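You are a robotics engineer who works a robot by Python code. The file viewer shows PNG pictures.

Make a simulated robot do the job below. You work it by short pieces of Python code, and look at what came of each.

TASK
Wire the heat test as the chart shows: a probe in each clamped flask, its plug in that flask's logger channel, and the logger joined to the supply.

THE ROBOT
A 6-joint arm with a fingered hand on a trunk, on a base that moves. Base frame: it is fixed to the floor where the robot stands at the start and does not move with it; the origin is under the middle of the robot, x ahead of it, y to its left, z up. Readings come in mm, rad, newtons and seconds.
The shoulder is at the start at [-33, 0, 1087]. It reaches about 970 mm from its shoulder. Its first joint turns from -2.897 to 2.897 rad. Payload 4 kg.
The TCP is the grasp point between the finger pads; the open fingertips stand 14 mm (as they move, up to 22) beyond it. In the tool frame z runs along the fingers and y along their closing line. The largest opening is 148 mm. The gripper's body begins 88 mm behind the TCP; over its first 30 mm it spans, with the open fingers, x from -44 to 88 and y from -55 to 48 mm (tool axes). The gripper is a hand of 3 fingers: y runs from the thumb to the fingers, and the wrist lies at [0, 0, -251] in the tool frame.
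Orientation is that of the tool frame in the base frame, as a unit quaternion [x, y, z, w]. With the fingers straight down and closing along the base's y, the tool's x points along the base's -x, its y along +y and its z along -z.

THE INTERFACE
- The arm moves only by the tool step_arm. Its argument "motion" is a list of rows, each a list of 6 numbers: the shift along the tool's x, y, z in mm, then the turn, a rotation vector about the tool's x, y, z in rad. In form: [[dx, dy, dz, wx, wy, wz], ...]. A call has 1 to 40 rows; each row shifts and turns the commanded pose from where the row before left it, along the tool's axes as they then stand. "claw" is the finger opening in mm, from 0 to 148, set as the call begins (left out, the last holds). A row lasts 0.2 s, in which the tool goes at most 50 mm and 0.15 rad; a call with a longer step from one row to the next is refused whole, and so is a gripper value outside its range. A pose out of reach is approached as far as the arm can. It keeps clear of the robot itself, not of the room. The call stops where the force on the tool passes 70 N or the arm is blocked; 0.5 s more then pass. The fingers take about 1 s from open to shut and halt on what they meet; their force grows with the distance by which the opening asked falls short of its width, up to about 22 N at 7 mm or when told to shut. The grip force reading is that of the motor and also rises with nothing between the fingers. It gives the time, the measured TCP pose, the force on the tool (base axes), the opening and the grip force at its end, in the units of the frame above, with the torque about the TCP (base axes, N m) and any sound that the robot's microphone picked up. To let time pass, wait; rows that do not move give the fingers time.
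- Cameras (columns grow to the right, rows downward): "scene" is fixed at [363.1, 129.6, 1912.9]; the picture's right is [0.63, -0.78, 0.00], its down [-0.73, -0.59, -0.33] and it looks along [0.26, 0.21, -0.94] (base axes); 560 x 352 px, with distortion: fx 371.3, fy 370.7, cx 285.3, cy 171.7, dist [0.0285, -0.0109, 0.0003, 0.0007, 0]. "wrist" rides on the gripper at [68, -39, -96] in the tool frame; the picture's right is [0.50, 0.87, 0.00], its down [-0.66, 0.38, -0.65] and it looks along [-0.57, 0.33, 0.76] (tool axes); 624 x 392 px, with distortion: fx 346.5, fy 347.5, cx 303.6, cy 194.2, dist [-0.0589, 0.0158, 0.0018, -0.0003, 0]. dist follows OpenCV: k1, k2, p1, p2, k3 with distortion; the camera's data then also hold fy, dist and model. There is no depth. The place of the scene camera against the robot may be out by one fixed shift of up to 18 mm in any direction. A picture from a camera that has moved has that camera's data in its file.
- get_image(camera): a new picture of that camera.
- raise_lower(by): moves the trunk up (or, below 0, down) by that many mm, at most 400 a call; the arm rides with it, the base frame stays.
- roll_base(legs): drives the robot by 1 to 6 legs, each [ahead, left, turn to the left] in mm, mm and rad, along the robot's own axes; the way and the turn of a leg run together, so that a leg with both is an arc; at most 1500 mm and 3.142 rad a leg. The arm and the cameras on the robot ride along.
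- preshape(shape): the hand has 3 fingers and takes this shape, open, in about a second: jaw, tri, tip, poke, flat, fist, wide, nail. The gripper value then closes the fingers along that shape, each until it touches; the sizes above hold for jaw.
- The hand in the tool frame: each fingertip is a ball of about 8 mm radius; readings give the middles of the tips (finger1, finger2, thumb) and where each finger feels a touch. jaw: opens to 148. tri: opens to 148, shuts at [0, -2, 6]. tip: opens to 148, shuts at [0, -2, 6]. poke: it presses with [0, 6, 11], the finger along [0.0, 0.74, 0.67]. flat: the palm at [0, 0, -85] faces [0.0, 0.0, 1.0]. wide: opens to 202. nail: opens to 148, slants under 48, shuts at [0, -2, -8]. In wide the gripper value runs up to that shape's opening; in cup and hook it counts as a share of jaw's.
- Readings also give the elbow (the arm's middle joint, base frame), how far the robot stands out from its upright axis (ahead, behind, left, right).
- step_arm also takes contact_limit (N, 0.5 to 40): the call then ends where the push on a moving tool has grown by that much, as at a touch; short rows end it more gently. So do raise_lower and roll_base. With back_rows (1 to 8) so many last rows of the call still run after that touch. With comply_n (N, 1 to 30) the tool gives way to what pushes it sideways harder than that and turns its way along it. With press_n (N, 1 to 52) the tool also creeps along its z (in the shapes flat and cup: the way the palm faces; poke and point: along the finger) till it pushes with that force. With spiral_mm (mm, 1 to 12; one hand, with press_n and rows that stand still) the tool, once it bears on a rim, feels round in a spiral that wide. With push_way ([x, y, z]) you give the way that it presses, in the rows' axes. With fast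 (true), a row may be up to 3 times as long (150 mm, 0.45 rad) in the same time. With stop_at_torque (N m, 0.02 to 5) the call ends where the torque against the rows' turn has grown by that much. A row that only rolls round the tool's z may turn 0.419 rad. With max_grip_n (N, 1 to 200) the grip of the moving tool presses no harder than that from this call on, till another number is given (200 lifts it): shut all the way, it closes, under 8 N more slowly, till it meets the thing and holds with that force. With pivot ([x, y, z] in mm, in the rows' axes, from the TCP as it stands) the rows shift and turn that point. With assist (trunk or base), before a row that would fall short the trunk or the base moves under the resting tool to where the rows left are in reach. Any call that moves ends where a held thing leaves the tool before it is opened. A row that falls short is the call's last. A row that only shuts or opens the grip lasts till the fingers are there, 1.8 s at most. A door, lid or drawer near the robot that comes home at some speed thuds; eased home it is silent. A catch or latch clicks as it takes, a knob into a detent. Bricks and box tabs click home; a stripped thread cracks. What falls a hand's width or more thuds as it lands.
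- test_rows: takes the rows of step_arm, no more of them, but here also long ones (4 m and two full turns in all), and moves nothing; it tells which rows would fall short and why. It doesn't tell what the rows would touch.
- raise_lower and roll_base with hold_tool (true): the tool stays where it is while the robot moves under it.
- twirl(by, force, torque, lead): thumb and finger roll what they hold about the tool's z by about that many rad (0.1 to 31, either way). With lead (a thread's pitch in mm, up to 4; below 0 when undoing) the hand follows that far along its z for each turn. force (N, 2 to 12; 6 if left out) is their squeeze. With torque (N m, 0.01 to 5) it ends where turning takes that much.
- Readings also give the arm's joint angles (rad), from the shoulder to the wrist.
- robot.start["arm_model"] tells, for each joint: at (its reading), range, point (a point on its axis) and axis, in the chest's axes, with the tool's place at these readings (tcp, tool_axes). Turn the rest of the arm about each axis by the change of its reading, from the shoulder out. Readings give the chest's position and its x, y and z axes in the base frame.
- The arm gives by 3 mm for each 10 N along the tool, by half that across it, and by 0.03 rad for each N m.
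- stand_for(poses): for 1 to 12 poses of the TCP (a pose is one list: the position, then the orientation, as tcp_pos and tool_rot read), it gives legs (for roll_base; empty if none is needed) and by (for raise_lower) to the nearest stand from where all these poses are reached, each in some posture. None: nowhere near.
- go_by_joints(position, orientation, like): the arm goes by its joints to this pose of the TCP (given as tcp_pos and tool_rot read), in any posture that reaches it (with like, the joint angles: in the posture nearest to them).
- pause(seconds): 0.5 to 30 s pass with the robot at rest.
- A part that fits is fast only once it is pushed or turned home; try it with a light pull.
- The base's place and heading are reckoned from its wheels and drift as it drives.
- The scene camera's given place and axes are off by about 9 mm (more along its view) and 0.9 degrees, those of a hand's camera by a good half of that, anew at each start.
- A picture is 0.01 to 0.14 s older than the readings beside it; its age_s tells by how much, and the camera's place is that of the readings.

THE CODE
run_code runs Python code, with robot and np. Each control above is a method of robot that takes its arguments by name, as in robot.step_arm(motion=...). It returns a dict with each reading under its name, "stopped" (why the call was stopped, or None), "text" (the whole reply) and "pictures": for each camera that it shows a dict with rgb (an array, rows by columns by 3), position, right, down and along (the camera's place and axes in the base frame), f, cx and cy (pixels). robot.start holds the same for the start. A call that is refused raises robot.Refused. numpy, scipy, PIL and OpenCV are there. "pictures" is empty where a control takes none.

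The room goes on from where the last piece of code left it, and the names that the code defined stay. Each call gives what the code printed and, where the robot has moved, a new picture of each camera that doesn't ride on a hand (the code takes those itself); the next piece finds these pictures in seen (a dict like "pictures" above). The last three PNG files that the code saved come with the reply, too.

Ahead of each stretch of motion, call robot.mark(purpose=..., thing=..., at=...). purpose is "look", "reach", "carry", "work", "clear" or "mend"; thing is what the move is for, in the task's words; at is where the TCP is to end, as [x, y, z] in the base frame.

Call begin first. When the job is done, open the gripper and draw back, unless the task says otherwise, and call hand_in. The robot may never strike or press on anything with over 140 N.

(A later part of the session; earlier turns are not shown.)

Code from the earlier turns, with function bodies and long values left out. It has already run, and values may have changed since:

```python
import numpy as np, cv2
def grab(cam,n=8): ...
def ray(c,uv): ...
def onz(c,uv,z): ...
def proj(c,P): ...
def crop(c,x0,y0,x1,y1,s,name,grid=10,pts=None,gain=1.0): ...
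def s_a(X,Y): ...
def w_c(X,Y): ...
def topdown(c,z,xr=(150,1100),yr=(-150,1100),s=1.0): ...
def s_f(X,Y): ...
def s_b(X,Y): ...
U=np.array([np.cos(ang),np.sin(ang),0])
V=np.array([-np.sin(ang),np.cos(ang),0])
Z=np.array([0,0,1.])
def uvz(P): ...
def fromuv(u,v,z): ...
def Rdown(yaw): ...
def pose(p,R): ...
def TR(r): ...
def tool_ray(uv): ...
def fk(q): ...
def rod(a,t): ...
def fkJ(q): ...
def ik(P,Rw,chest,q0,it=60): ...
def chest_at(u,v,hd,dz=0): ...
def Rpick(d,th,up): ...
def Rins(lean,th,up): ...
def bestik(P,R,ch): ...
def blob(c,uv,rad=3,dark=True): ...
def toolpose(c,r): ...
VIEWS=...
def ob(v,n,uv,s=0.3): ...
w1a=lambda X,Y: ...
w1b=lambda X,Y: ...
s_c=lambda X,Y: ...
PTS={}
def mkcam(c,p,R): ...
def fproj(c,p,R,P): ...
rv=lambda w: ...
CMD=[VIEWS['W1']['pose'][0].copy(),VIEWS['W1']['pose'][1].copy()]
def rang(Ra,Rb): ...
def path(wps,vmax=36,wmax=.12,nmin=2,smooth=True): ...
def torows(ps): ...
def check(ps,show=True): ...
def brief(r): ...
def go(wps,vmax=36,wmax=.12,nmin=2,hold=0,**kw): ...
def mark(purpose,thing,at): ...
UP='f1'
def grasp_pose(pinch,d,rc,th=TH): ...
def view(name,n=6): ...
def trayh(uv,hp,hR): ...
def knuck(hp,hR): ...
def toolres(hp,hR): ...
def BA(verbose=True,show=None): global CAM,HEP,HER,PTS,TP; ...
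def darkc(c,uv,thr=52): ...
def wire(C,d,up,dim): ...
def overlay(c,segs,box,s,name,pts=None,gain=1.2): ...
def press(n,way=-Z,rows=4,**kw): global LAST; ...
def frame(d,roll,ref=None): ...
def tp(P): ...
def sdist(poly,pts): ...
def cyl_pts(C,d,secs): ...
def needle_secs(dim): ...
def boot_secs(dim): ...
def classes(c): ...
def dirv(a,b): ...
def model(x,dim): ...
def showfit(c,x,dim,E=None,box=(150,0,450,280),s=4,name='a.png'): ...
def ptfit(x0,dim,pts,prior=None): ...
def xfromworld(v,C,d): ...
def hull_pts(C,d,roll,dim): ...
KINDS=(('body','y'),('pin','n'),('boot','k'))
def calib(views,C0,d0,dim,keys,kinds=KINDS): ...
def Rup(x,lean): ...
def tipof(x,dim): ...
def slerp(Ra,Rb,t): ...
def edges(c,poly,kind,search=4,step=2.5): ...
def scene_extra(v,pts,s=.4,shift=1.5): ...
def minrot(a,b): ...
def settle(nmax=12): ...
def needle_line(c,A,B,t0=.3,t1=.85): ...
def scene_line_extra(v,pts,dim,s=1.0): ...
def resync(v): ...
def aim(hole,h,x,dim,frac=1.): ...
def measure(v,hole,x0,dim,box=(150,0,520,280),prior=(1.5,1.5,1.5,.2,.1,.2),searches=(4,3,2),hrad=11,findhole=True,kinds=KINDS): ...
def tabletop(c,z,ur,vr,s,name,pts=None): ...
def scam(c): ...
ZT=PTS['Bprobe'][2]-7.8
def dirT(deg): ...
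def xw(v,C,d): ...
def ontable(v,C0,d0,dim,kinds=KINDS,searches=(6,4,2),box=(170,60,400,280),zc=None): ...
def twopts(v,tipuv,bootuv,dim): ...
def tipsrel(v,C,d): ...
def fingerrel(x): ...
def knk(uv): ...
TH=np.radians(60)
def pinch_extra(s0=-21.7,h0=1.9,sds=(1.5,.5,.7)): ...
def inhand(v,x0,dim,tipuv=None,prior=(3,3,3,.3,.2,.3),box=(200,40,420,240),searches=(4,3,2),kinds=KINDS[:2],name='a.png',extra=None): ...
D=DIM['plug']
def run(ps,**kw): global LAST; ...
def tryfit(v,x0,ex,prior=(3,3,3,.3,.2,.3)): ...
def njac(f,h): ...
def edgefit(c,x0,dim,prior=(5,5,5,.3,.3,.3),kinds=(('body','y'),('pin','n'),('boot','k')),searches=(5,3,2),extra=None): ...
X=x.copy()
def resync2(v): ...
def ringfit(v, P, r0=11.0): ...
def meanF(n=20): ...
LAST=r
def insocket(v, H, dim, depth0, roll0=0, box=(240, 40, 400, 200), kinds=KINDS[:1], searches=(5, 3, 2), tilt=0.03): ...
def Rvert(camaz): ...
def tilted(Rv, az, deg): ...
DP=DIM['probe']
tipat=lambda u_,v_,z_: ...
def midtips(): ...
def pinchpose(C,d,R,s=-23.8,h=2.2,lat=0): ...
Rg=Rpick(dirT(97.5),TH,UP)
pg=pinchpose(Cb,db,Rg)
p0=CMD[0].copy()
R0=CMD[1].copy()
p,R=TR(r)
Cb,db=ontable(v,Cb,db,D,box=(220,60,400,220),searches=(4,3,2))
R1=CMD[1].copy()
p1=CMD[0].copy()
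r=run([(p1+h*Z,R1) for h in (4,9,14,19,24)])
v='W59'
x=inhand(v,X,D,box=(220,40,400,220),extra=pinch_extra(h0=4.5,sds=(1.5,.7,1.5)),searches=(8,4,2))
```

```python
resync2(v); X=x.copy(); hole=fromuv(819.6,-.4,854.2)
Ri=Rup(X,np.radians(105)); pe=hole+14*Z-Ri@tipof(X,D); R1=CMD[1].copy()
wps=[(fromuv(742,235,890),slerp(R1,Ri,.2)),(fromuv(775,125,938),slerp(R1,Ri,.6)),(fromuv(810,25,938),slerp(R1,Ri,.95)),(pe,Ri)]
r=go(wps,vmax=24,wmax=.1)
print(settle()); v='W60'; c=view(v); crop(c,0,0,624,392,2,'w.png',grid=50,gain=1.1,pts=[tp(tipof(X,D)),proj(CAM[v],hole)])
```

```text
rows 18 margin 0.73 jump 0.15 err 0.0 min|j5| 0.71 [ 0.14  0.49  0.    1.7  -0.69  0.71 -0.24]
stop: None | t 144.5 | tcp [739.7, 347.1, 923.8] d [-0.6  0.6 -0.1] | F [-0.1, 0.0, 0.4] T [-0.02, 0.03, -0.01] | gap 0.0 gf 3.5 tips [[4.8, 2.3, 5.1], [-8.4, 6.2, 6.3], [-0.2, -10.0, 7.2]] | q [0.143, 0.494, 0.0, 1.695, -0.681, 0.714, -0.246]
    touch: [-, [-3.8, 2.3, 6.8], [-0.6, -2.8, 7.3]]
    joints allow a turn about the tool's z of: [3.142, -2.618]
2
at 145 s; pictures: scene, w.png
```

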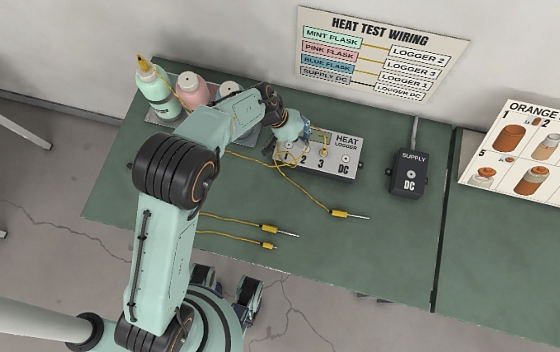

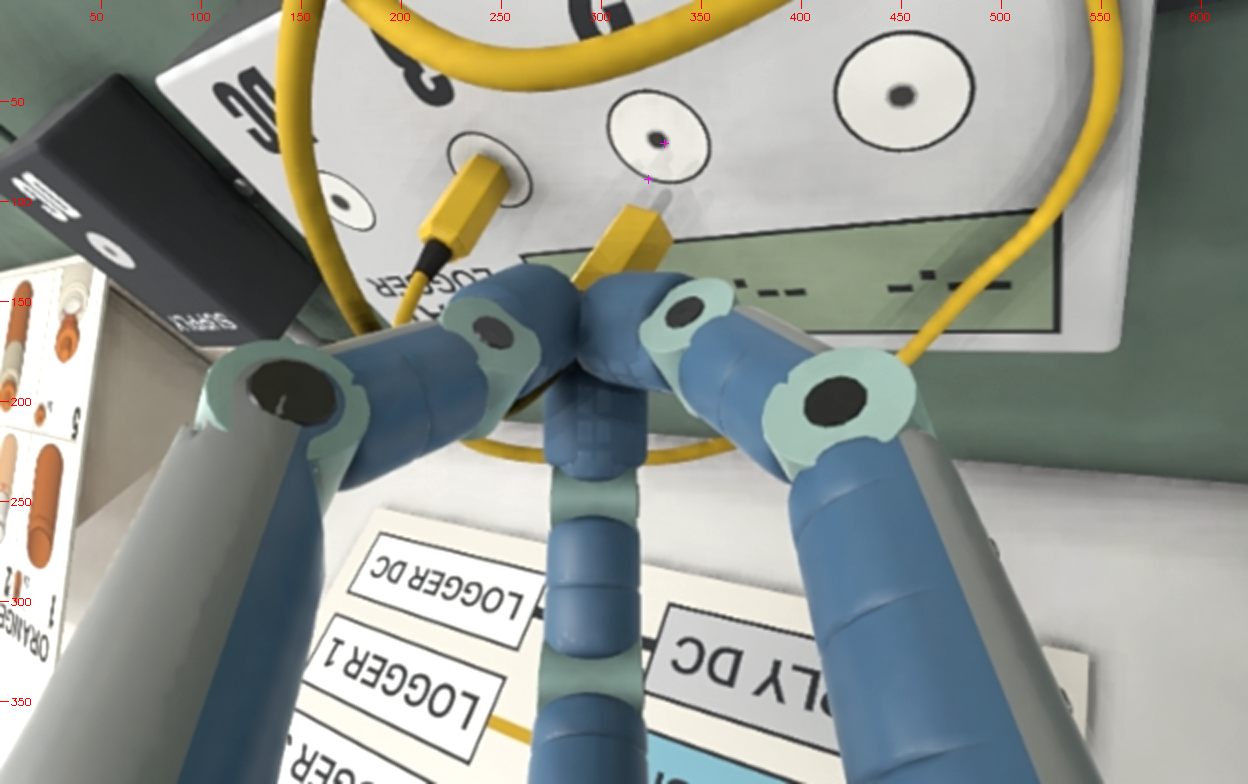

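```python
x=inhand(v,X,D,tipuv=(332.5,96),box=(280,40,380,160),extra=pinch_extra(s0=-23,h0=4.5,sds=(1.5,1,2)),searches=(4,3,2)); fingerrel(x)
H,rr,n=ringfit(v,onz(CAM[v],(328,69),854.2),13); print(uvz(H),rr,n)
for ex in (None,pinch_extra(s0=-23,h0=4.5,sds=(1.5,1,2)),pinch_extra(s0=-23,h0=4,sds=(.5,.3,.5))): tryfit(v,x,ex)
S=grab('scene',10); crop(S,200,100,380,230,6,'s2.png',grid=20)
```

```text
x [ 3.8  3.5 28.5] [58.4  0.4 -0.9] ex [-0.4  0.4 -0.7] {'body': 40, 'pin': 20} tip [823.7   3.9 868.3] d [ 0.077  0.078 -0.994]
finger s,rad,ang [(-19.8, 12.5, 85), (-23.7, 9.4, 158), (-23.6, 9.8, 16)]
[818.26700861  -1.56179471 854.2       ] 12.887570741312755 63
W60 [ 3.2  4.  30. ] [58.2  0.3  0.4] pinch [-24.8   1.2   4.2] rms 0.15 mean -0.02 tip [16.1 11.6 54.1] range 167.2 tip-H [ 6.3  4.7 12.9]
W60 [ 3.8  3.6 28.6] [58.4  0.4 -0.8] pinch [-23.7   0.5   3.2] rms 0.17 mean -0.03 tip [16.6 11.2 52.7] range 165.7 tip-H [ 5.5  5.4 14. ]
W60 [ 4.1  3.3 27.9] [58.5  0.5 -0.9] pinch [-23.2   0.1   2.7] rms 0.19 mean -0.06 tip [16.8 11.  52.1] range 165.0 tip-H [ 5.2  5.8 14.5]
at 145 s; pictures: a.png, s2.png
```

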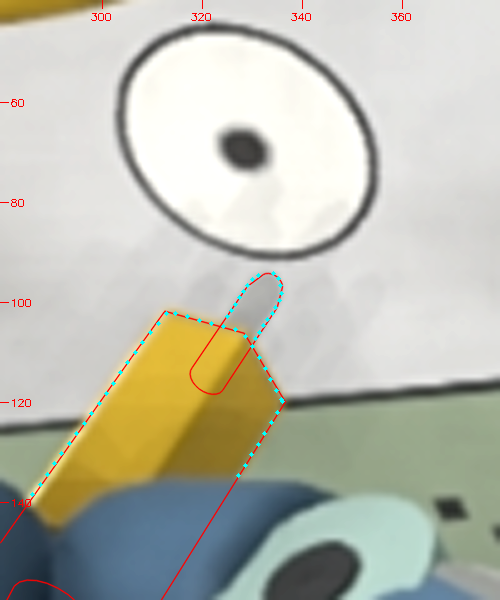

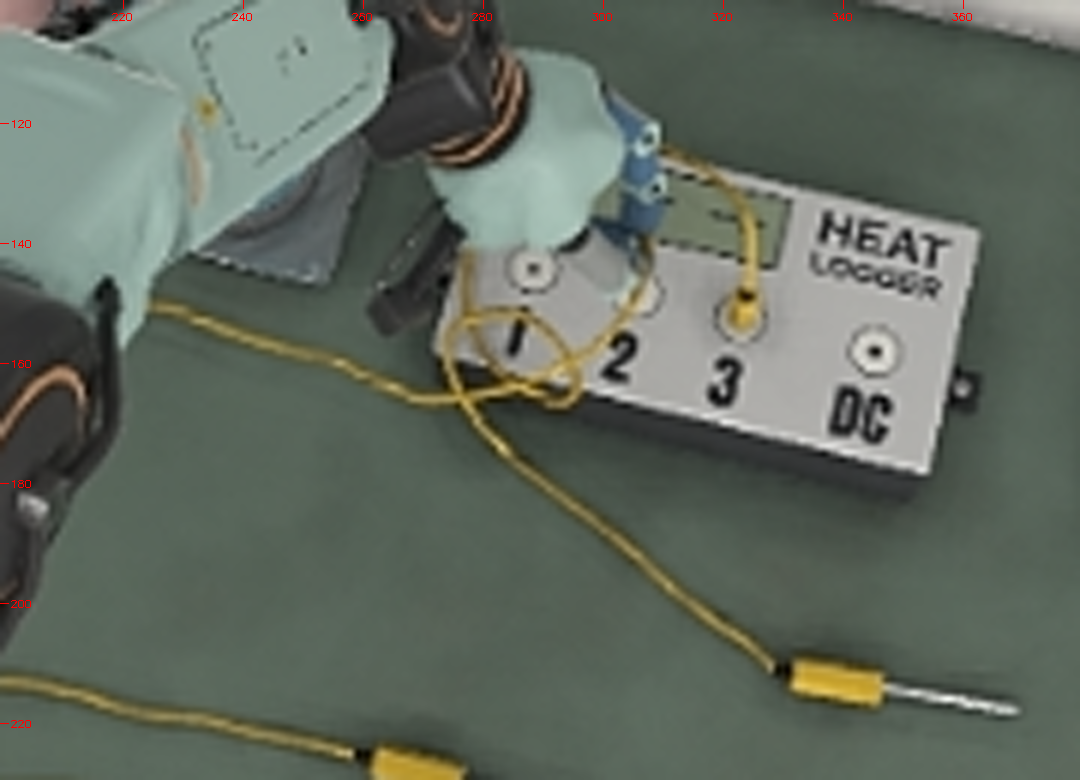

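```python
X=tryfit(v,x,None); X[:3]+=0.9*(tipof(X,D)-HEP)/167
resync2(v); pe,Ri=aim(H,2.5,X,D)
mark('work',"plug of the mint flask's lead, into logger channel 2",pe-7*Z)
r=go([(pe+2*Z,Ri),(pe,Ri)],vmax=5,wmax=.035,nmin=3)
print(settle()); v='W61'; c=view(v)
def look_tip(v,x0,H0,dim,bias=.9,r0=13,box=None,show=True):
    c=VIEWS[v]['c']; x,E,sd=edgefit(c,x0,dim,searches=(3,2,2),prior=(3,3,3,.3,.2,.3),kinds=KINDS[:1])
    # keep the range of the earlier fit, take the bearing from this one
    t=tipof(x,dim); rg=np.linalg.norm(tipof(x0,dim)-HEP); x[:3]+=(t-HEP)/np.linalg.norm(t-HEP)*(rg-np.linalg.norm(t-HEP))
    H,rr,n=ringfit(v,H0,r0); p,R=VIEWS[v]['pose']; T=p+R@tipof(x,dim); tu=tp(tipof(x,dim)); hu=proj(CAM[v],H)
    print('x',x[:3].round(1),np.degrees(x[3:]).round(1),'ring',round(rr,2),n,'tip-hole',uvz(T-H).round(1),'dir',uvz(R@dirv(x[3],x[4])).round(3),'px',tu.round(1),hu.round(1))
    a,b=int(tu[0]),int(tu[1]); crop(c,a-25,b-22,a+25,b+22,18,'b.png',grid=5,gain=1.0,pts=[tu,hu]); return x,T,H
x,T,H=look_tip(v,X,H,D)
```

```text
W60 [ 3.2  4.  30. ] [58.2  0.3  0.4] pinch [-24.8   1.2   4.2] rms 0.15 mean -0.02 tip [16.1 11.6 54.1] range 167.2 tip-H [ 6.3  4.7 12.9]
rows 6 margin 0.87 jump 0.03 err 0.0 min|j5| 0.73 [ 0.1   0.55  0.    1.65 -0.76  0.81 -0.19]
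stop: None | t 146.2 | tcp [737.8, 345.8, 914.1] d [ 0.3 -0.9  0.4] | F [0.4, -0.6, 0.0] T [0.05, 0.03, 0.01] | gap 0.0 gf 2.6 tips [[5.1, 2.4, 6.2], [-8.2, 6.9, 6.4], [-0.2, -10.0, 7.2]] | q [0.105, 0.548, 0.0, 1.653, -0.763, 0.812, -0.192]
    touch: [-, [-3.9, 2.5, 7.2], [-1.2, -3.2, 6.8]]
    joints allow a turn about the tool's z of: [3.142, -2.793]
1
x [ 3.8  4.  29.6] [61.7  2.8  2. ] ring 12.9 59 tip-hole [ 1.1 -1.6  3.3] dir [ 0.052 -0.057 -0.997] px [332.5  98.2] [337.4  91.6]
at 146 s; pictures: scene, b.png
```

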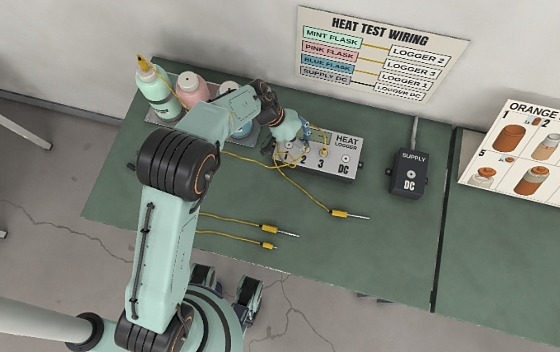

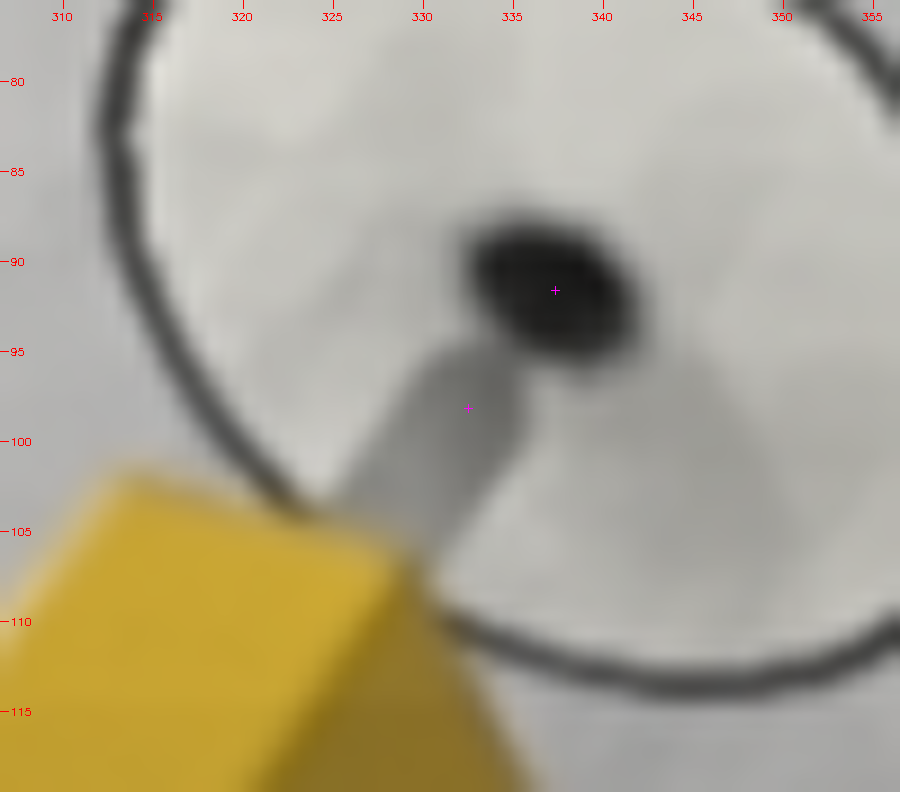

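```python
x=X.copy(); 
def retip(x,dim,uv):
    o,d=ray(CAM[v],uv); p,R=VIEWS[v]['pose']; dt=R.T@d; dt/=np.linalg.norm(dt); t=tipof(x,dim); y=x.copy(); y[:3]+=HEP+dt*np.linalg.norm(t-HEP)-t; return y
x=retip(x,D,(333,97.4)); p,R=VIEWS[v]['pose']; off=H+.7*Z-(p+R@tipof(x,D)); print(uvz(off).round(2))
p0=CMD[0].copy(); R0=CMD[1].copy()
r=run([(p0+off*[.8,.8,.4],R0),(p0+off,R0)])
print(settle()); v='W62'; c=view(v); x,T,H=look_tip(v,x,H,D)
```

```text
[-0.9   1.35 -2.32]
stop: None | t 146.8 | tcp [736.0, 347.1, 912.2] d [-0.1 -0.5  0.8] | F [1.1, -0.3, 0.3] T [-0.02, 0.02, 0.02] | gap 0.0 gf 3.9 tips [[5.1, 2.4, 6.2], [-8.2, 6.9, 6.4], [-0.2, -10.0, 7.2]] | q [0.103, 0.55, 0.0, 1.66, -0.768, 0.808, -0.183]
    touch: [-, [-3.9, 2.6, 6.7], [-0.9, -2.5, 7.2]]
    joints allow a turn about the tool's z of: [3.142, -2.793]
2
x [ 3.8  4.  29.7] [61.5  2.8  1.8] ring 13.01 53 tip-hole [-0.4  0.7  2.1] dir [ 0.052 -0.054 -0.997] px [332.6  98.2] [333.5  96.2]
at 147 s; pictures: scene, b.png
```

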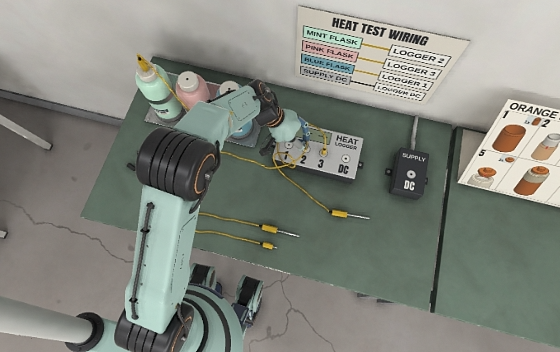

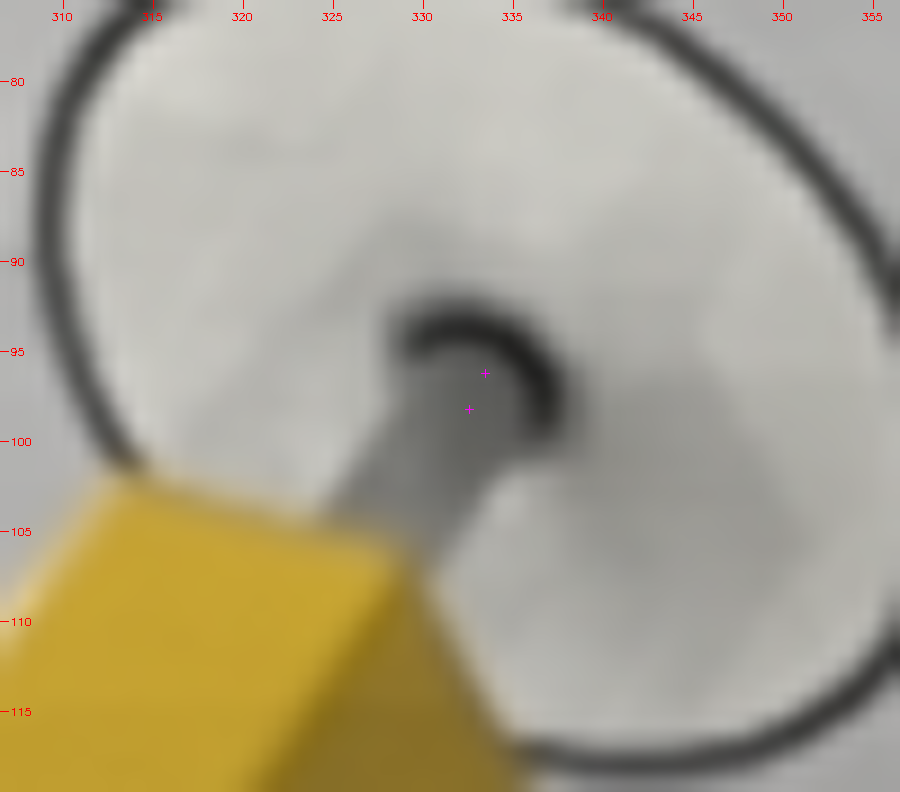

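```python
Ts3=VIEWS[v]['pose'][0].copy(); p0=CMD[0].copy()
r=run([(p0+(.15*U-.3*V)-h*Z,R0) for h in np.arange(1.5,9.1,1.25)],contact_limit=2.5)
print(settle()); v='W63'; c=view(v); mv=uvz(VIEWS[v]['pose'][0]-Ts3); print('moved',mv.round(1))
H,rr,n=ringfit(v,H,13); print(uvz(H),rr,n)
y,xx=insocket(v,H,D,max(0,-mv[2]-2.5),x[5],box=(260,50,400,180),tilt=.08); fingerrel(xx)
```

```text
stop: stopped in row 4: the force on the tool changed by as much as was asked; the commanded pose now lies on the row's line, as far along as the tool got | t 148.3 | tcp [737.1, 347.0, 908.1] d [0. 0. 0.] | F [0.2, 0.9, -0.4] T [0.02, 0.0, 0.05] | gap 0.0 gf 4.8 tips [[4.5, 3.4, 4.6], [-7.1, 6.0, 5.8], [-0.3, -9.3, 6.5]] | q [0.103, 0.555, 0.0, 1.662, -0.771, 0.803, -0.176]
    touch: [-, [-4.1, 2.4, 6.5], [-1.1, -3.9, 7.0]]
    joints allow a turn about the tool's z of: [3.142, -2.793]
    stopped in row 4: the force on the tool changed by as much as was asked; the commanded pose now lies on the row's line, as far along as the tool got
1
moved [ 0.3 -0.2 -4.2]
[819.08260771  -2.22880917 854.2       ] 12.921380309682414 50
depth 2.8 of 13.8 tilt [ 2.2 -2.4] roll 2 off [0.   0.01] {'body': 49}
finger s,rad,ang [(-22.4, 13.4, 87), (-25.3, 9.2, 146), (-26.1, 9.6, 20)]
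at 148 s; pictures: scene, a.png
```

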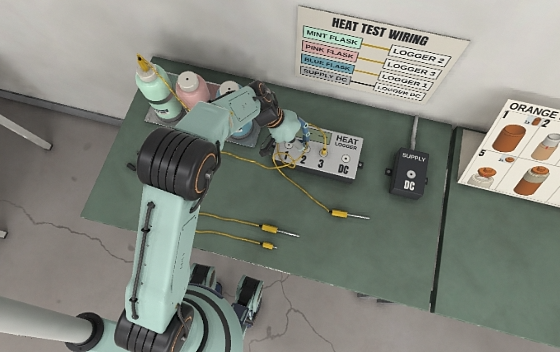

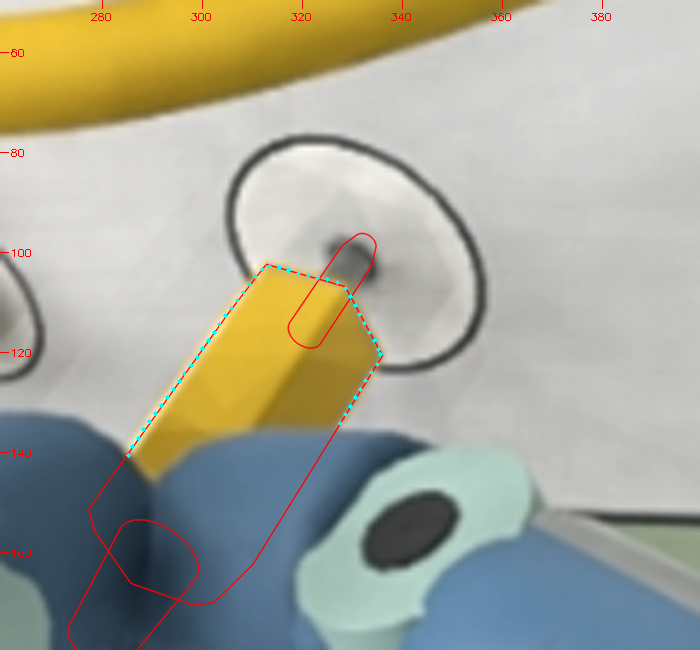

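```python
Ts3=VIEWS[v]['pose'][0].copy(); p0=CMD[0].copy(); R0=CMD[1].copy()
r=run([(p0+(.5*U-.5*V)*h/4-h*Z,R0) for h in (1.2,2.4,3.4,4.2)],contact_limit=4)
print(settle()); v='W64'; c=view(v); mv=uvz(VIEWS[v]['pose'][0]-Ts3); print('moved',mv.round(1))
H,rr,n=ringfit(v,H,13); print(uvz(H),rr,n)
y,xx=insocket(v,H,D,y[0]-mv[2],xx[5],box=(260,50,400,180),tilt=.08); fingerrel(xx)
```

```text
stop: stopped in row 4: the force on the tool changed by as much as was asked; the commanded pose now lies on the row's line, as far along as the tool got | t 149.8 | tcp [736.3, 347.0, 906.5] d [0. 0. 0.] | F [-0.2, 0.5, 0.5] T [0.01, 0.04, 0.01] | gap 0.0 gf 7.8 tips [[3.5, 3.2, 5.0], [-7.1, 6.0, 5.8], [0.0, -8.5, 7.1]] | q [0.103, 0.559, 0.0, 1.662, -0.773, 0.801, -0.175]
    touch: [-, [-4.3, 1.8, 6.1], -]
    joints allow a turn about the tool's z of: [3.142, -2.793]
    stopped in row 4: the force on the tool changed by as much as was asked; the commanded pose now lies on the row's line, as far along as the tool got
1
moved [ 0.   0.1 -2. ]
[818.69323153  -1.40838795 854.2       ] 12.863512025533321 51
depth 4.2 of 13.8 tilt [ 2.  -0.8] roll 1 off [-0.01 -0.02] {'body': 49}
finger s,rad,ang [(-21.5, 12.9, 90), (-24.5, 9.8, 144), (-24.5, 9.3, 27)]
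at 150 s; pictures: scene, a.png
```

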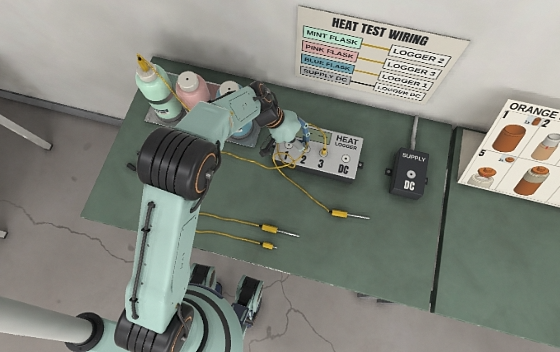

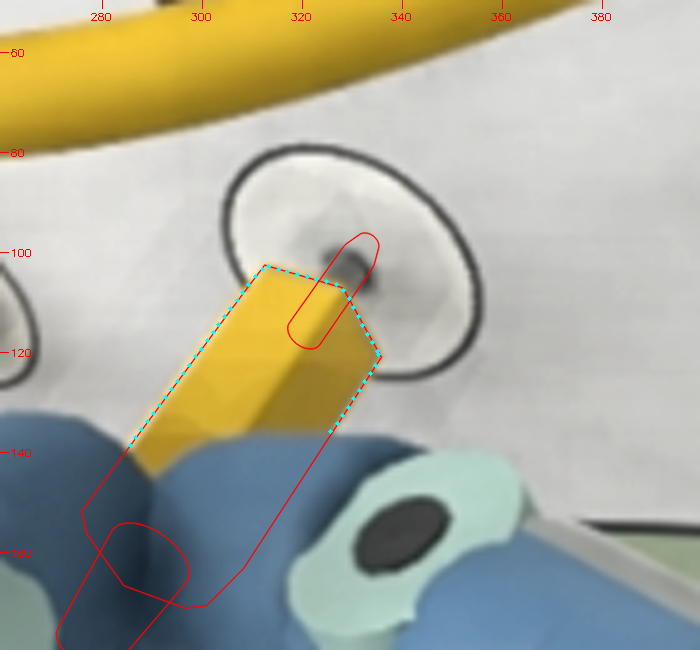

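```python
HL2=fromuv(818.9,-1.5,854.2); zs=854.2-y[0]+D['pin']+D['L']
CMD[0],CMD[1]=TR(LAST); Rv=minrot(CMD[1]@Z,-Z)@CMD[1]@rod(Z,.25); pv=np.r_[HL2[:2],zs+6+8.]
mark('work',"plug of the mint flask's lead, pressed home in logger channel 2",pv-10*Z)
p0=CMD[0].copy()
ps=[(p0+.5*Z,CMD[1])]+path([(.55*p0+.45*pv+2.*Z,slerp(CMD[1],Rv,.45)),(pv,Rv)],vmax=5,wmax=.09)
r=run(ps,claw=17)
print(settle()); v='W65'; c=view(v)
P,rr,n=ringfit(v,HL2,13); print(None if P is None else uvz(P),rr,n)
y,xx=insocket(v,HL2 if P is None else P,D,4.2,xx[5]-.25,box=(230,80,400,240),tilt=.1,searches=(8,4,2)); fingerrel(xx)
```

```text
stop: None | t 152.8 | tcp [746.3, 337.4, 906.6] d [ 0.2 -0.2 -0.3] | F [-0.1, -0.8, -0.1] T [0.01, 0.02, 0.03] | gap 16.3 gf 0.0 tips [[13.7, 8.1, 6.1], [-15.5, 7.9, 6.0], [-0.1, -16.5, 6.6]] | q [0.353, 0.62, 0.0, 1.422, 0.066, 0.948, -0.775]
    joints allow a turn about the tool's z of: [3.665, -2.094]
7
[818.97931688  -1.53671555 854.2       ] 12.903870607792147 50
depth 4.2 of 13.8 tilt [3.5 6.3] roll -10 off [-0.15 -0.38] {'body': 60}
finger s,rad,ang [(-20.1, 21.5, 109), (-22.6, 18.0, -157), (-23.1, 11.6, -4)]
at 156 s; pictures: scene, a.png
```

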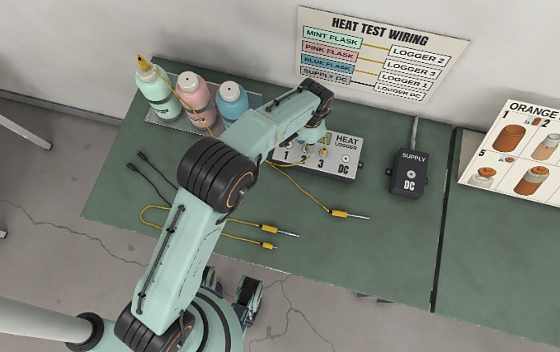

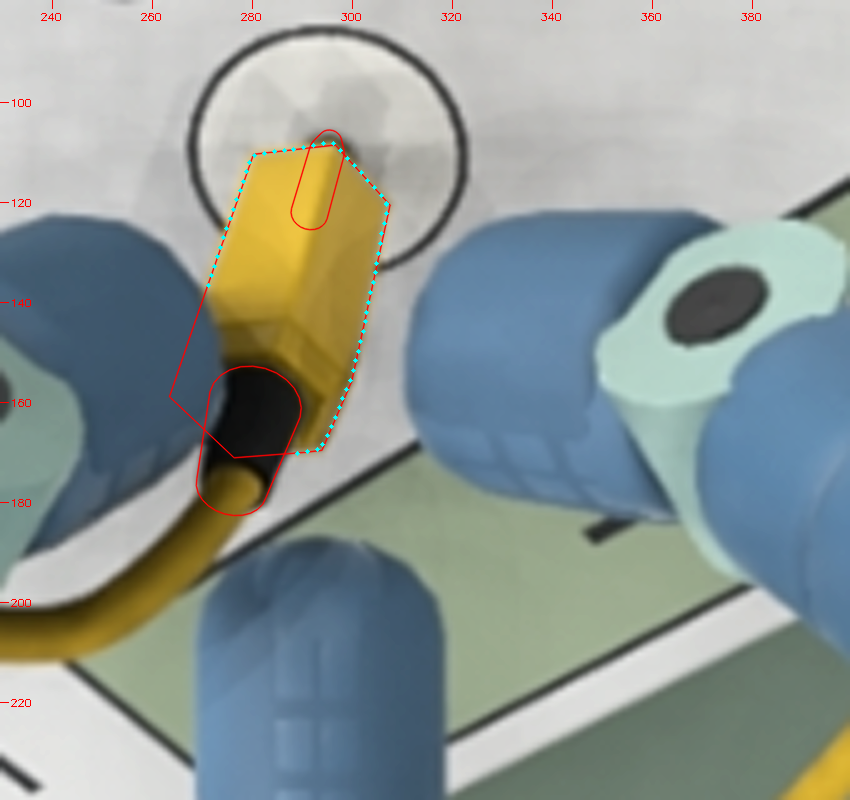

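```python
p0=CMD[0].copy(); R0=CMD[1].copy(); p1=p0-.3*Z
r=run([(p1,R0)]*2,claw=0,max_grip_n=14); z0=r['tcp_pos'][2]
r=press(18,rows=10); print('down',z0-r['tcp_pos'][2])
print(settle()); v='W66'; c=view(v)
P,rr,n=ringfit(v,HL2,13); print(None if P is None else uvz(P),rr,n)
y,xx=insocket(v,HL2 if P is None else P,D,float(np.clip(4+z0-r['tcp_pos'][2]-1,4,13.8)),xx[5],box=(230,80,400,240)); fingerrel(xx)
```

```text
stop: None | t 160.3 | tcp [746.2, 337.5, 906.9] d [ 0.1 -0.1  0.3] | F [-0.6, 0.2, 0.8] T [-0.01, -0.02, -0.02] | gap 0.2 gf 9.7 tips [[5.7, 4.1, 5.1], [-7.6, 6.2, 6.1], [0.1, -8.8, 6.2]] | q [0.353, 0.62, 0.0, 1.422, 0.066, 0.946, -0.775]
    touch: [[1.0, 1.9, 9.9], [-4.4, 2.5, 8.4], [-1.6, -4.1, 6.6]]
    joints allow a turn about the tool's z of: [3.665, -2.094]
stop: None | t 162.4 | tcp [746.4, 339.2, 903.4] d [ 0.3  1.6 -3.2] | F [-0.8, 0.7, 17.8] T [0.03, -0.04, 0.02] | gap 0.2 gf 14.0 tips [[5.7, 4.1, 5.1], [-7.6, 6.2, 6.1], [-0.2, -7.8, 6.1]] | q [0.351, 0.627, 0.0, 1.424, 0.066, 0.932, -0.775]
    mean force: [-0.83, 1.13, 14.26]
    touch: [[2.0, 3.7, 11.4], [-5.1, 3.1, 10.4], [-1.0, -4.2, 7.4]]
    joints allow a turn about the tool's z of: [3.665, -2.094]
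down 3.5
1
[818.81883239  -1.51233695 854.2       ] 12.87323464587418 49
depth 6.0 of 13.8 tilt [0.1 1.1] roll -10 off [ 0.05 -0.02] {'body': 36}
finger s,rad,ang [(-21.4, 8.7, 113), (-20.7, 10.7, -159), (-20.6, 6.0, -17)]
at 162 s; pictures: scene, a.png
```

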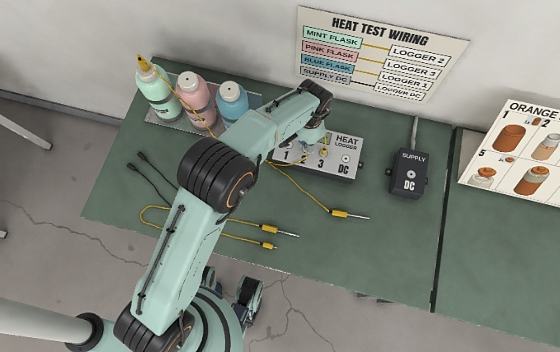

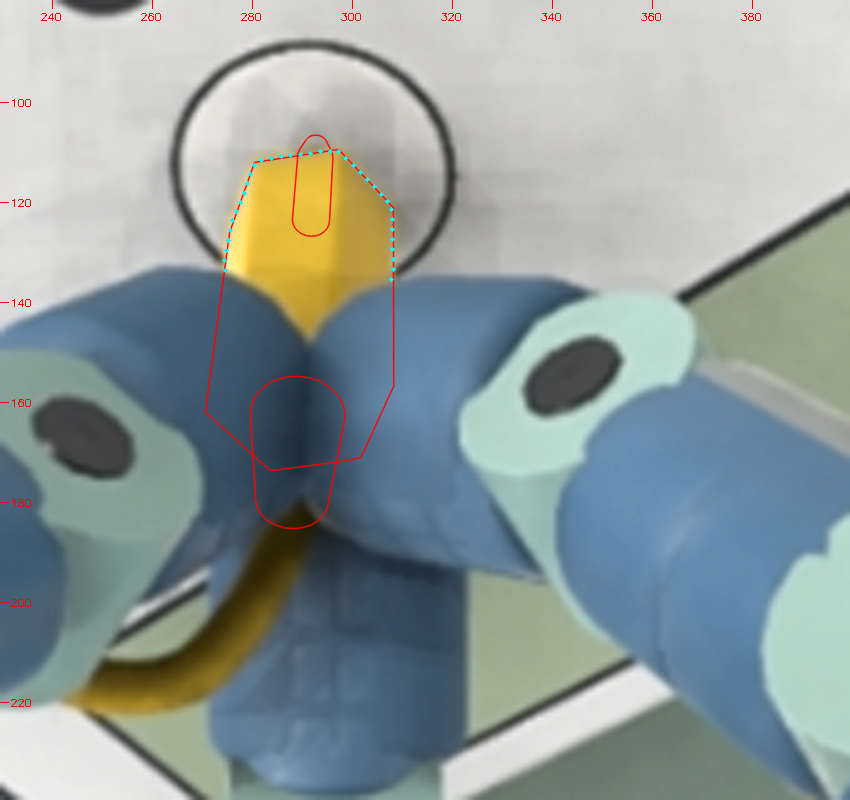

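```python
z0=r['tcp_pos'][2]
r=press(26,rows=8); print('down',z0-r['tcp_pos'][2])
print(settle()); v='W67'; c=view(v)
P,rr,n=ringfit(v,HL2,13); print(None if P is None else uvz(P),rr,n)
y,xx=insocket(v,HL2 if P is None else P,D,float(np.clip(y[0]+z0-r['tcp_pos'][2],4,13.8)),xx[5],box=(230,80,400,240)); fingerrel(xx)
```

```text
stop: None | t 164.2 | tcp [745.9, 338.7, 898.1] d [-1.2  0.2 -5.1] | F [-3.2, 2.4, 26.4] T [0.0, -0.04, -0.02] | gap 0.2 gf 13.7 tips [[5.7, 4.1, 5.1], [-7.7, 6.0, 7.0], [-0.2, -7.8, 6.1]] | q [0.349, 0.634, 0.0, 1.428, 0.068, 0.922, -0.775]
    mean force: [-2.4, 2.0, 21.98]
    touch: [[3.0, 3.1, 12.3], [-5.4, 3.6, 9.5], [-0.5, -5.2, 8.5]]
    joints allow a turn about the tool's z of: [3.665, -2.094]
    heard: snap
down 5.2999999999999545
1
[817.96728314  -1.06047828 854.2       ] 12.823629117484712 43
depth 10.8 of 13.8 tilt [0.  0.9] roll -10 off [ 0.05 -0.03] {'body': 36}
finger s,rad,ang [(-21.2, 8.8, 114), (-19.6, 10.7, -158), (-20.3, 5.9, -16)]
at 164 s; pictures: scene, a.png
```

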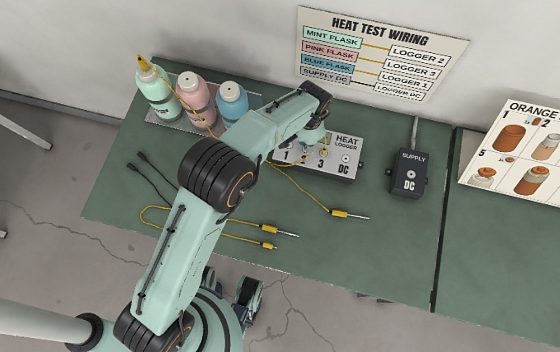

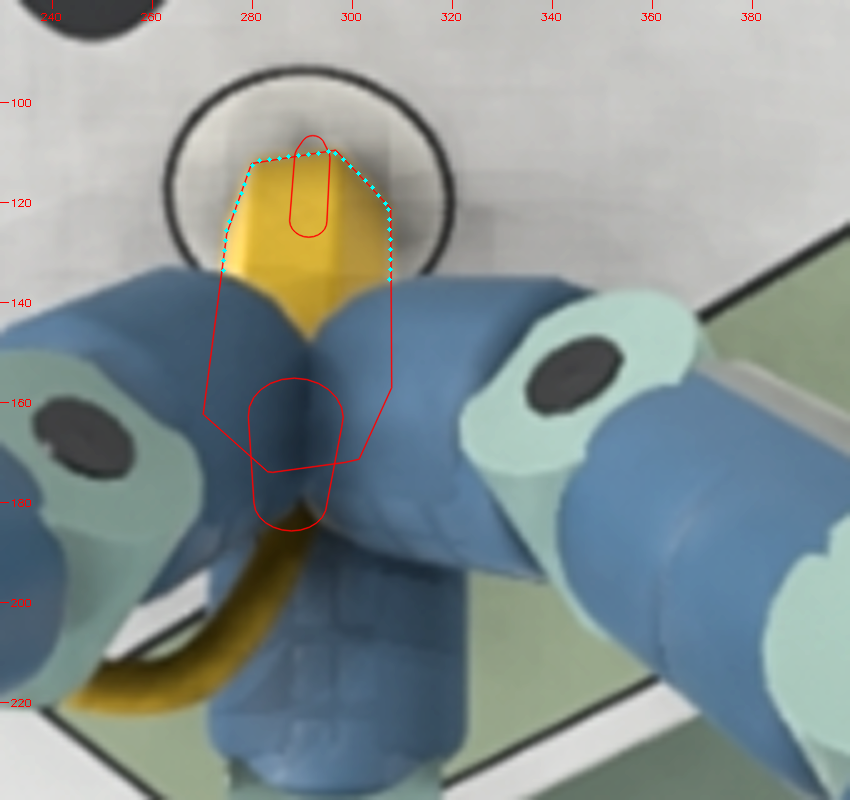

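```python
CMD[0],CMD[1]=TR(LAST); CMD[0]=CMD[0]-7.5*Z; p0=CMD[0].copy(); R0=CMD[1].copy()
Rc_=Rpick(dirT(-88),TH,UP); print('turn',np.degrees(rang(R0,Rc_)), 'cam az',np.degrees(np.arctan2(*uvz(R0@HEP)[1::-1]))%360)
pgc,_=grasp_pose(fromuv(655.5,-118,ZT+9),dirT(-88),15,TH)
for sgn,az in ((1,215),(1,245),(-1,60)):
    Rmid=Rvert(az); w=[(p0+30*Z,R0),(p0+75*Z,R0),(fromuv(750,-60,1000),Rmid),(pgc+70*Z+10*V,slerp(Rmid,Rc_,.85)),(pgc+8*Z,Rc_)]
    print(az,end=' '); check(path(w))
```

```text
turn 171.28506609931293 cam az 140.0645100228659
215 rows 34 margin 0.46 jump 0.14 err 0.1 min|j5| 0.92 [ 0.24  0.74  0.    2.11 -1.76  0.98 -2.24]
245 rows 34 margin 0.18 jump 0.16 err 0.1 min|j5| 0.86 [ 0.24  0.74  0.    2.11 -1.76  0.98 -2.24]
60 rows 32 margin 0.00 jump 0.47 err 311.6 min|j5| 0.35 [ 0.24  0.74  0.    2.11 -1.76  0.98  3.  ]
at 164 s; pictures: none, as the robot has not moved
```

```python
w1=(fromuv(735,-60,1000),Rvert(225))
mark('clear',"plug in logger channel 2",w1[0])
ps=[(p0+4*Z,R0),(p0+9*Z,R0)]+path([(p0+32*Z,R0),(p0+78*Z,R0@rod(Z,-.1)),w1],vmax=30,wmax=.14)[1:]
r=run(ps,claw=34)
print(settle()); v='W68'; c=view(v); crop(c,0,0,624,392,2,'w.png',grid=50,gain=1.1)
S=grab('scene',10); crop(S,120,30,400,260,4,'s2.png',grid=20)
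```

```text
stop: None | t 167.9 | tcp [695.0, 249.9, 997.8] d [ 1.1  0.3 -2.2] | F [-0.6, -0.1, -0.1] T [0.01, 0.0, -0.01] | gap 35.5 gf 0.1 tips [[21.8, 13.5, 5.1], [-22.0, 12.9, 6.0], [0.9, -25.7, 5.5]] | q [0.527, 0.4, 0.0, 1.555, 0.093, 1.059, -2.398]
    joints allow a turn about the tool's z of: [5.411, -0.524]
1
at 168 s; pictures: scene, w.png, s2.png
```

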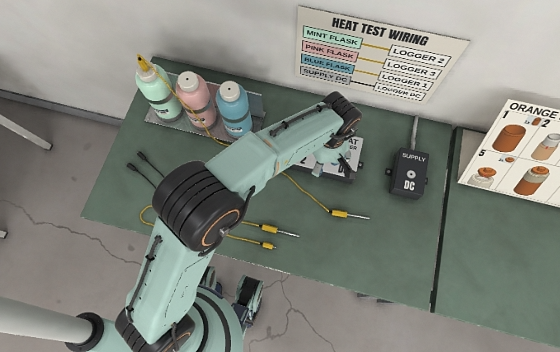

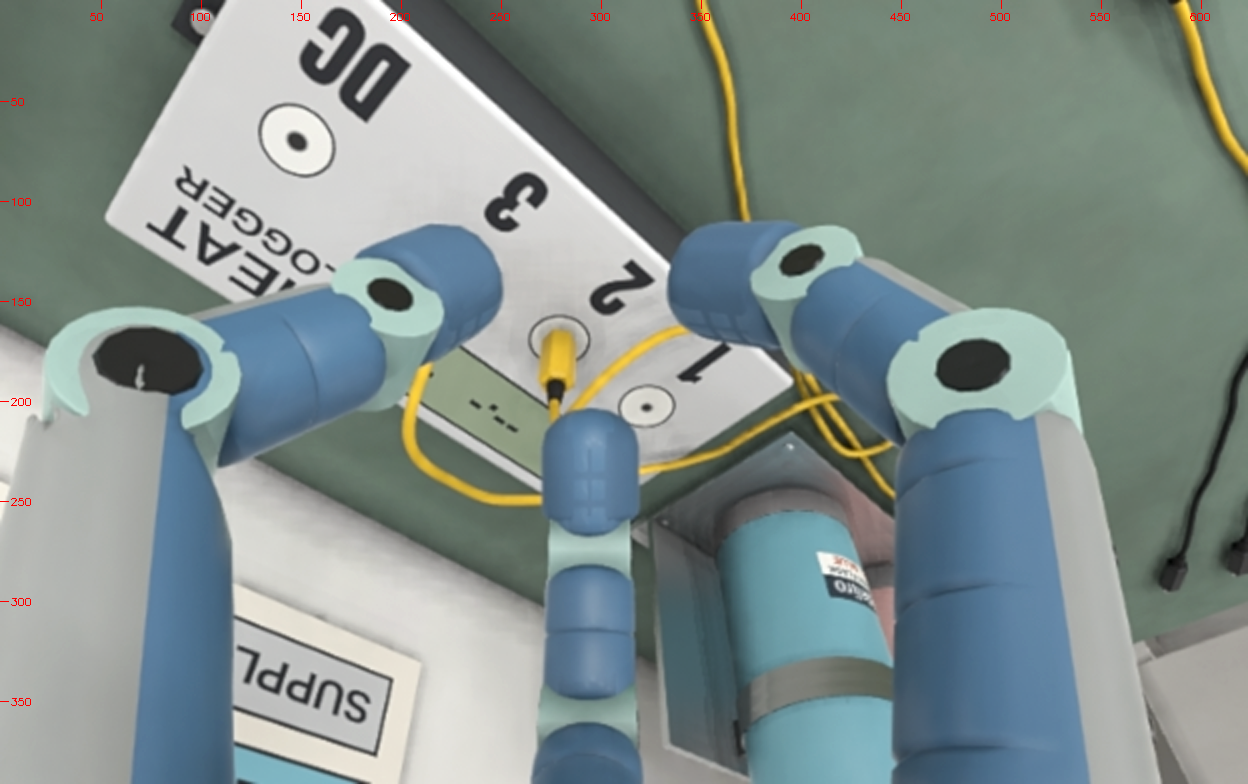

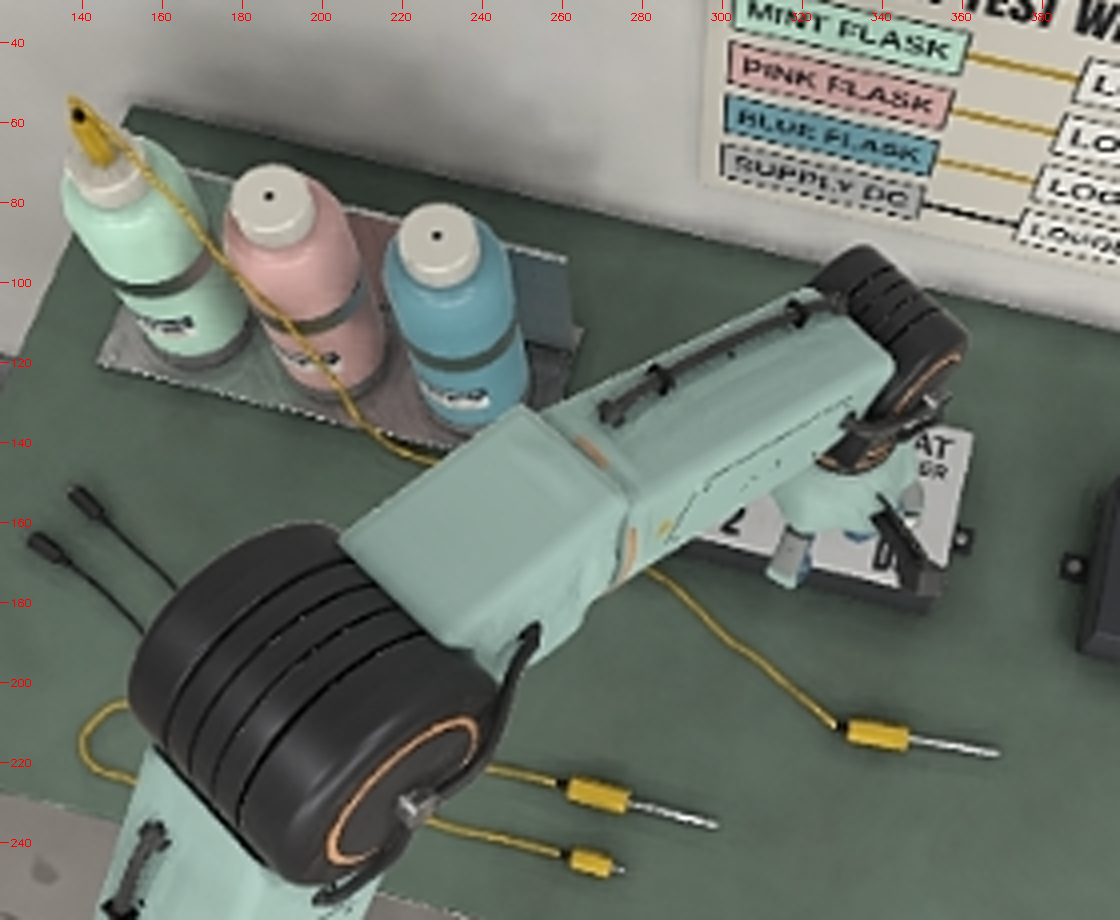

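```python
crop(c,370,150,470,260,9,'w.png',grid=10,gain=1.2)
SC=scam(S); tabletop(SC,ZT+7.8,(600,740),(-260,0),5,'s.png')
```

```text
at 168 s; pictures: w.png, s.png
```

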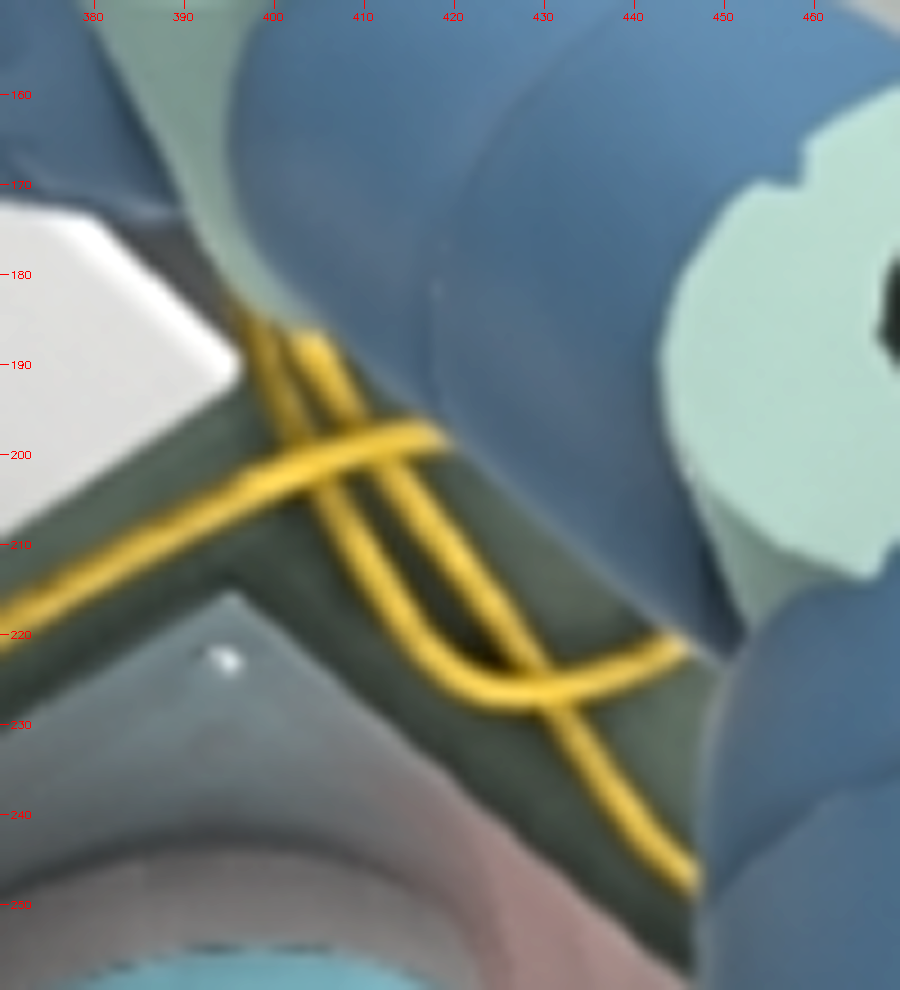

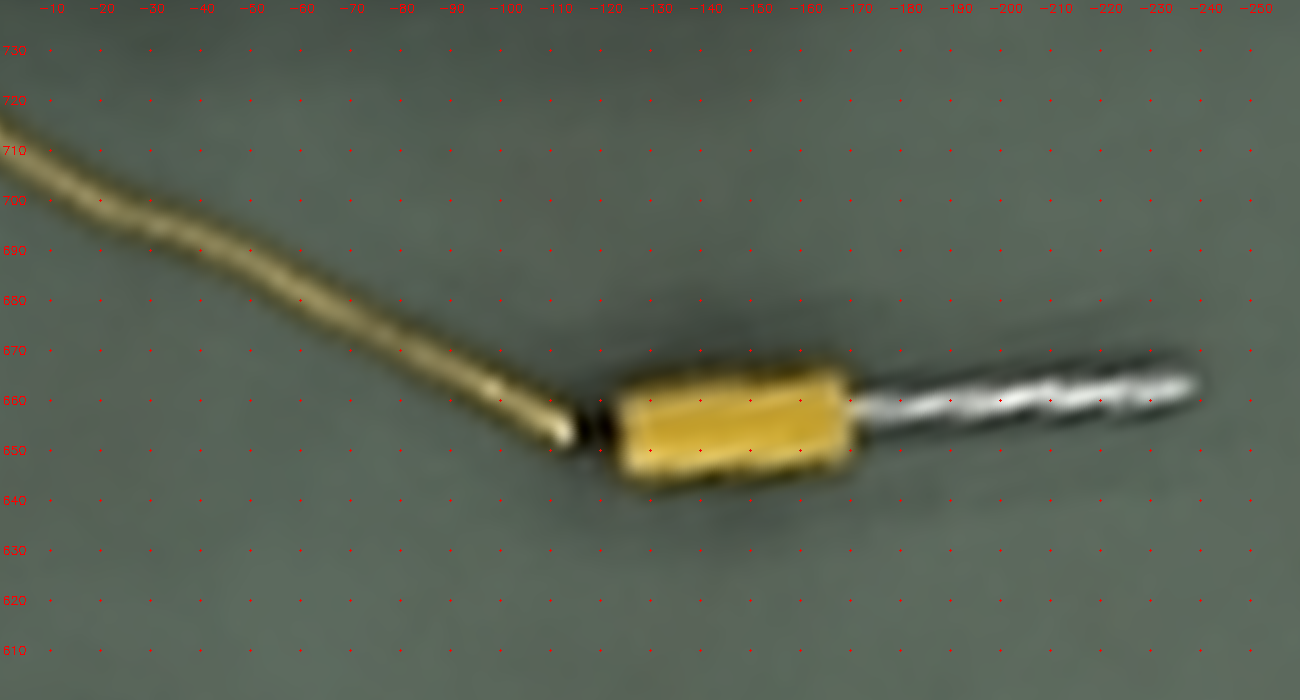

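```python
resync2(v); Cc=fromuv(656,-146.5,ZT+7.85); dc=dirT(-86)
Rg=Rpick(dc,TH,UP); pg,_=grasp_pose(np.r_[Cc[:2],ZT+8.7]-(DP['L']/2+9.5)*dc,dc,15,TH)
mark('reach',"probe for the pink flask",pg)
r=go([(pg+95*Z+15*V+15*U,slerp(CMD[1],Rg,.7)),(pg+35*Z+3*V,slerp(CMD[1],Rg,.98)),(pg+11*Z,Rg)],vmax=28,wmax=.13,claw=14.5)
print(settle()); v='W69'; c=view(v); crop(c,0,0,624,392,2,'w.png',grid=50,gain=1.2)
Cc,dc=ontable(v,Cc,dc,DP,box=(220,0,420,220),searches=(10,5,3,2)); tipsrel(v,Cc,dc)
```

```text
rows 19 margin 0.40 jump 0.15 err 0.0 min|j5| 0.89 [ 0.24  0.73  0.    2.15 -1.82  0.98 -2.2 ]
stop: None | t 172.1 | tcp [641.7, 166.7, 829.4] d [-0.3 -0.7 -0.1] | F [-0.4, -0.3, 0.4] T [0.0, -0.03, 0.0] | gap 13.9 gf 0.1 tips [[12.2, 6.8, 6.1], [-12.6, 7.3, 6.4], [-0.6, -15.5, 6.3]] | q [0.236, 0.73, 0.0, 2.149, -1.812, 0.983, -2.197]
    joints allow a turn about the tool's z of: [5.061, -0.698]
1
on table [ 656.  -145.3  808.1] dir -85.0 {'body': 100, 'pin': 112, 'boot': 3}
tips s,lat,h [[-19.1, -1.0, 30.3], [-29.7, -13.5, 11.7], [-29.7, 12.2, 11.0]]
at 172 s; pictures: scene, w.png, a.png
```

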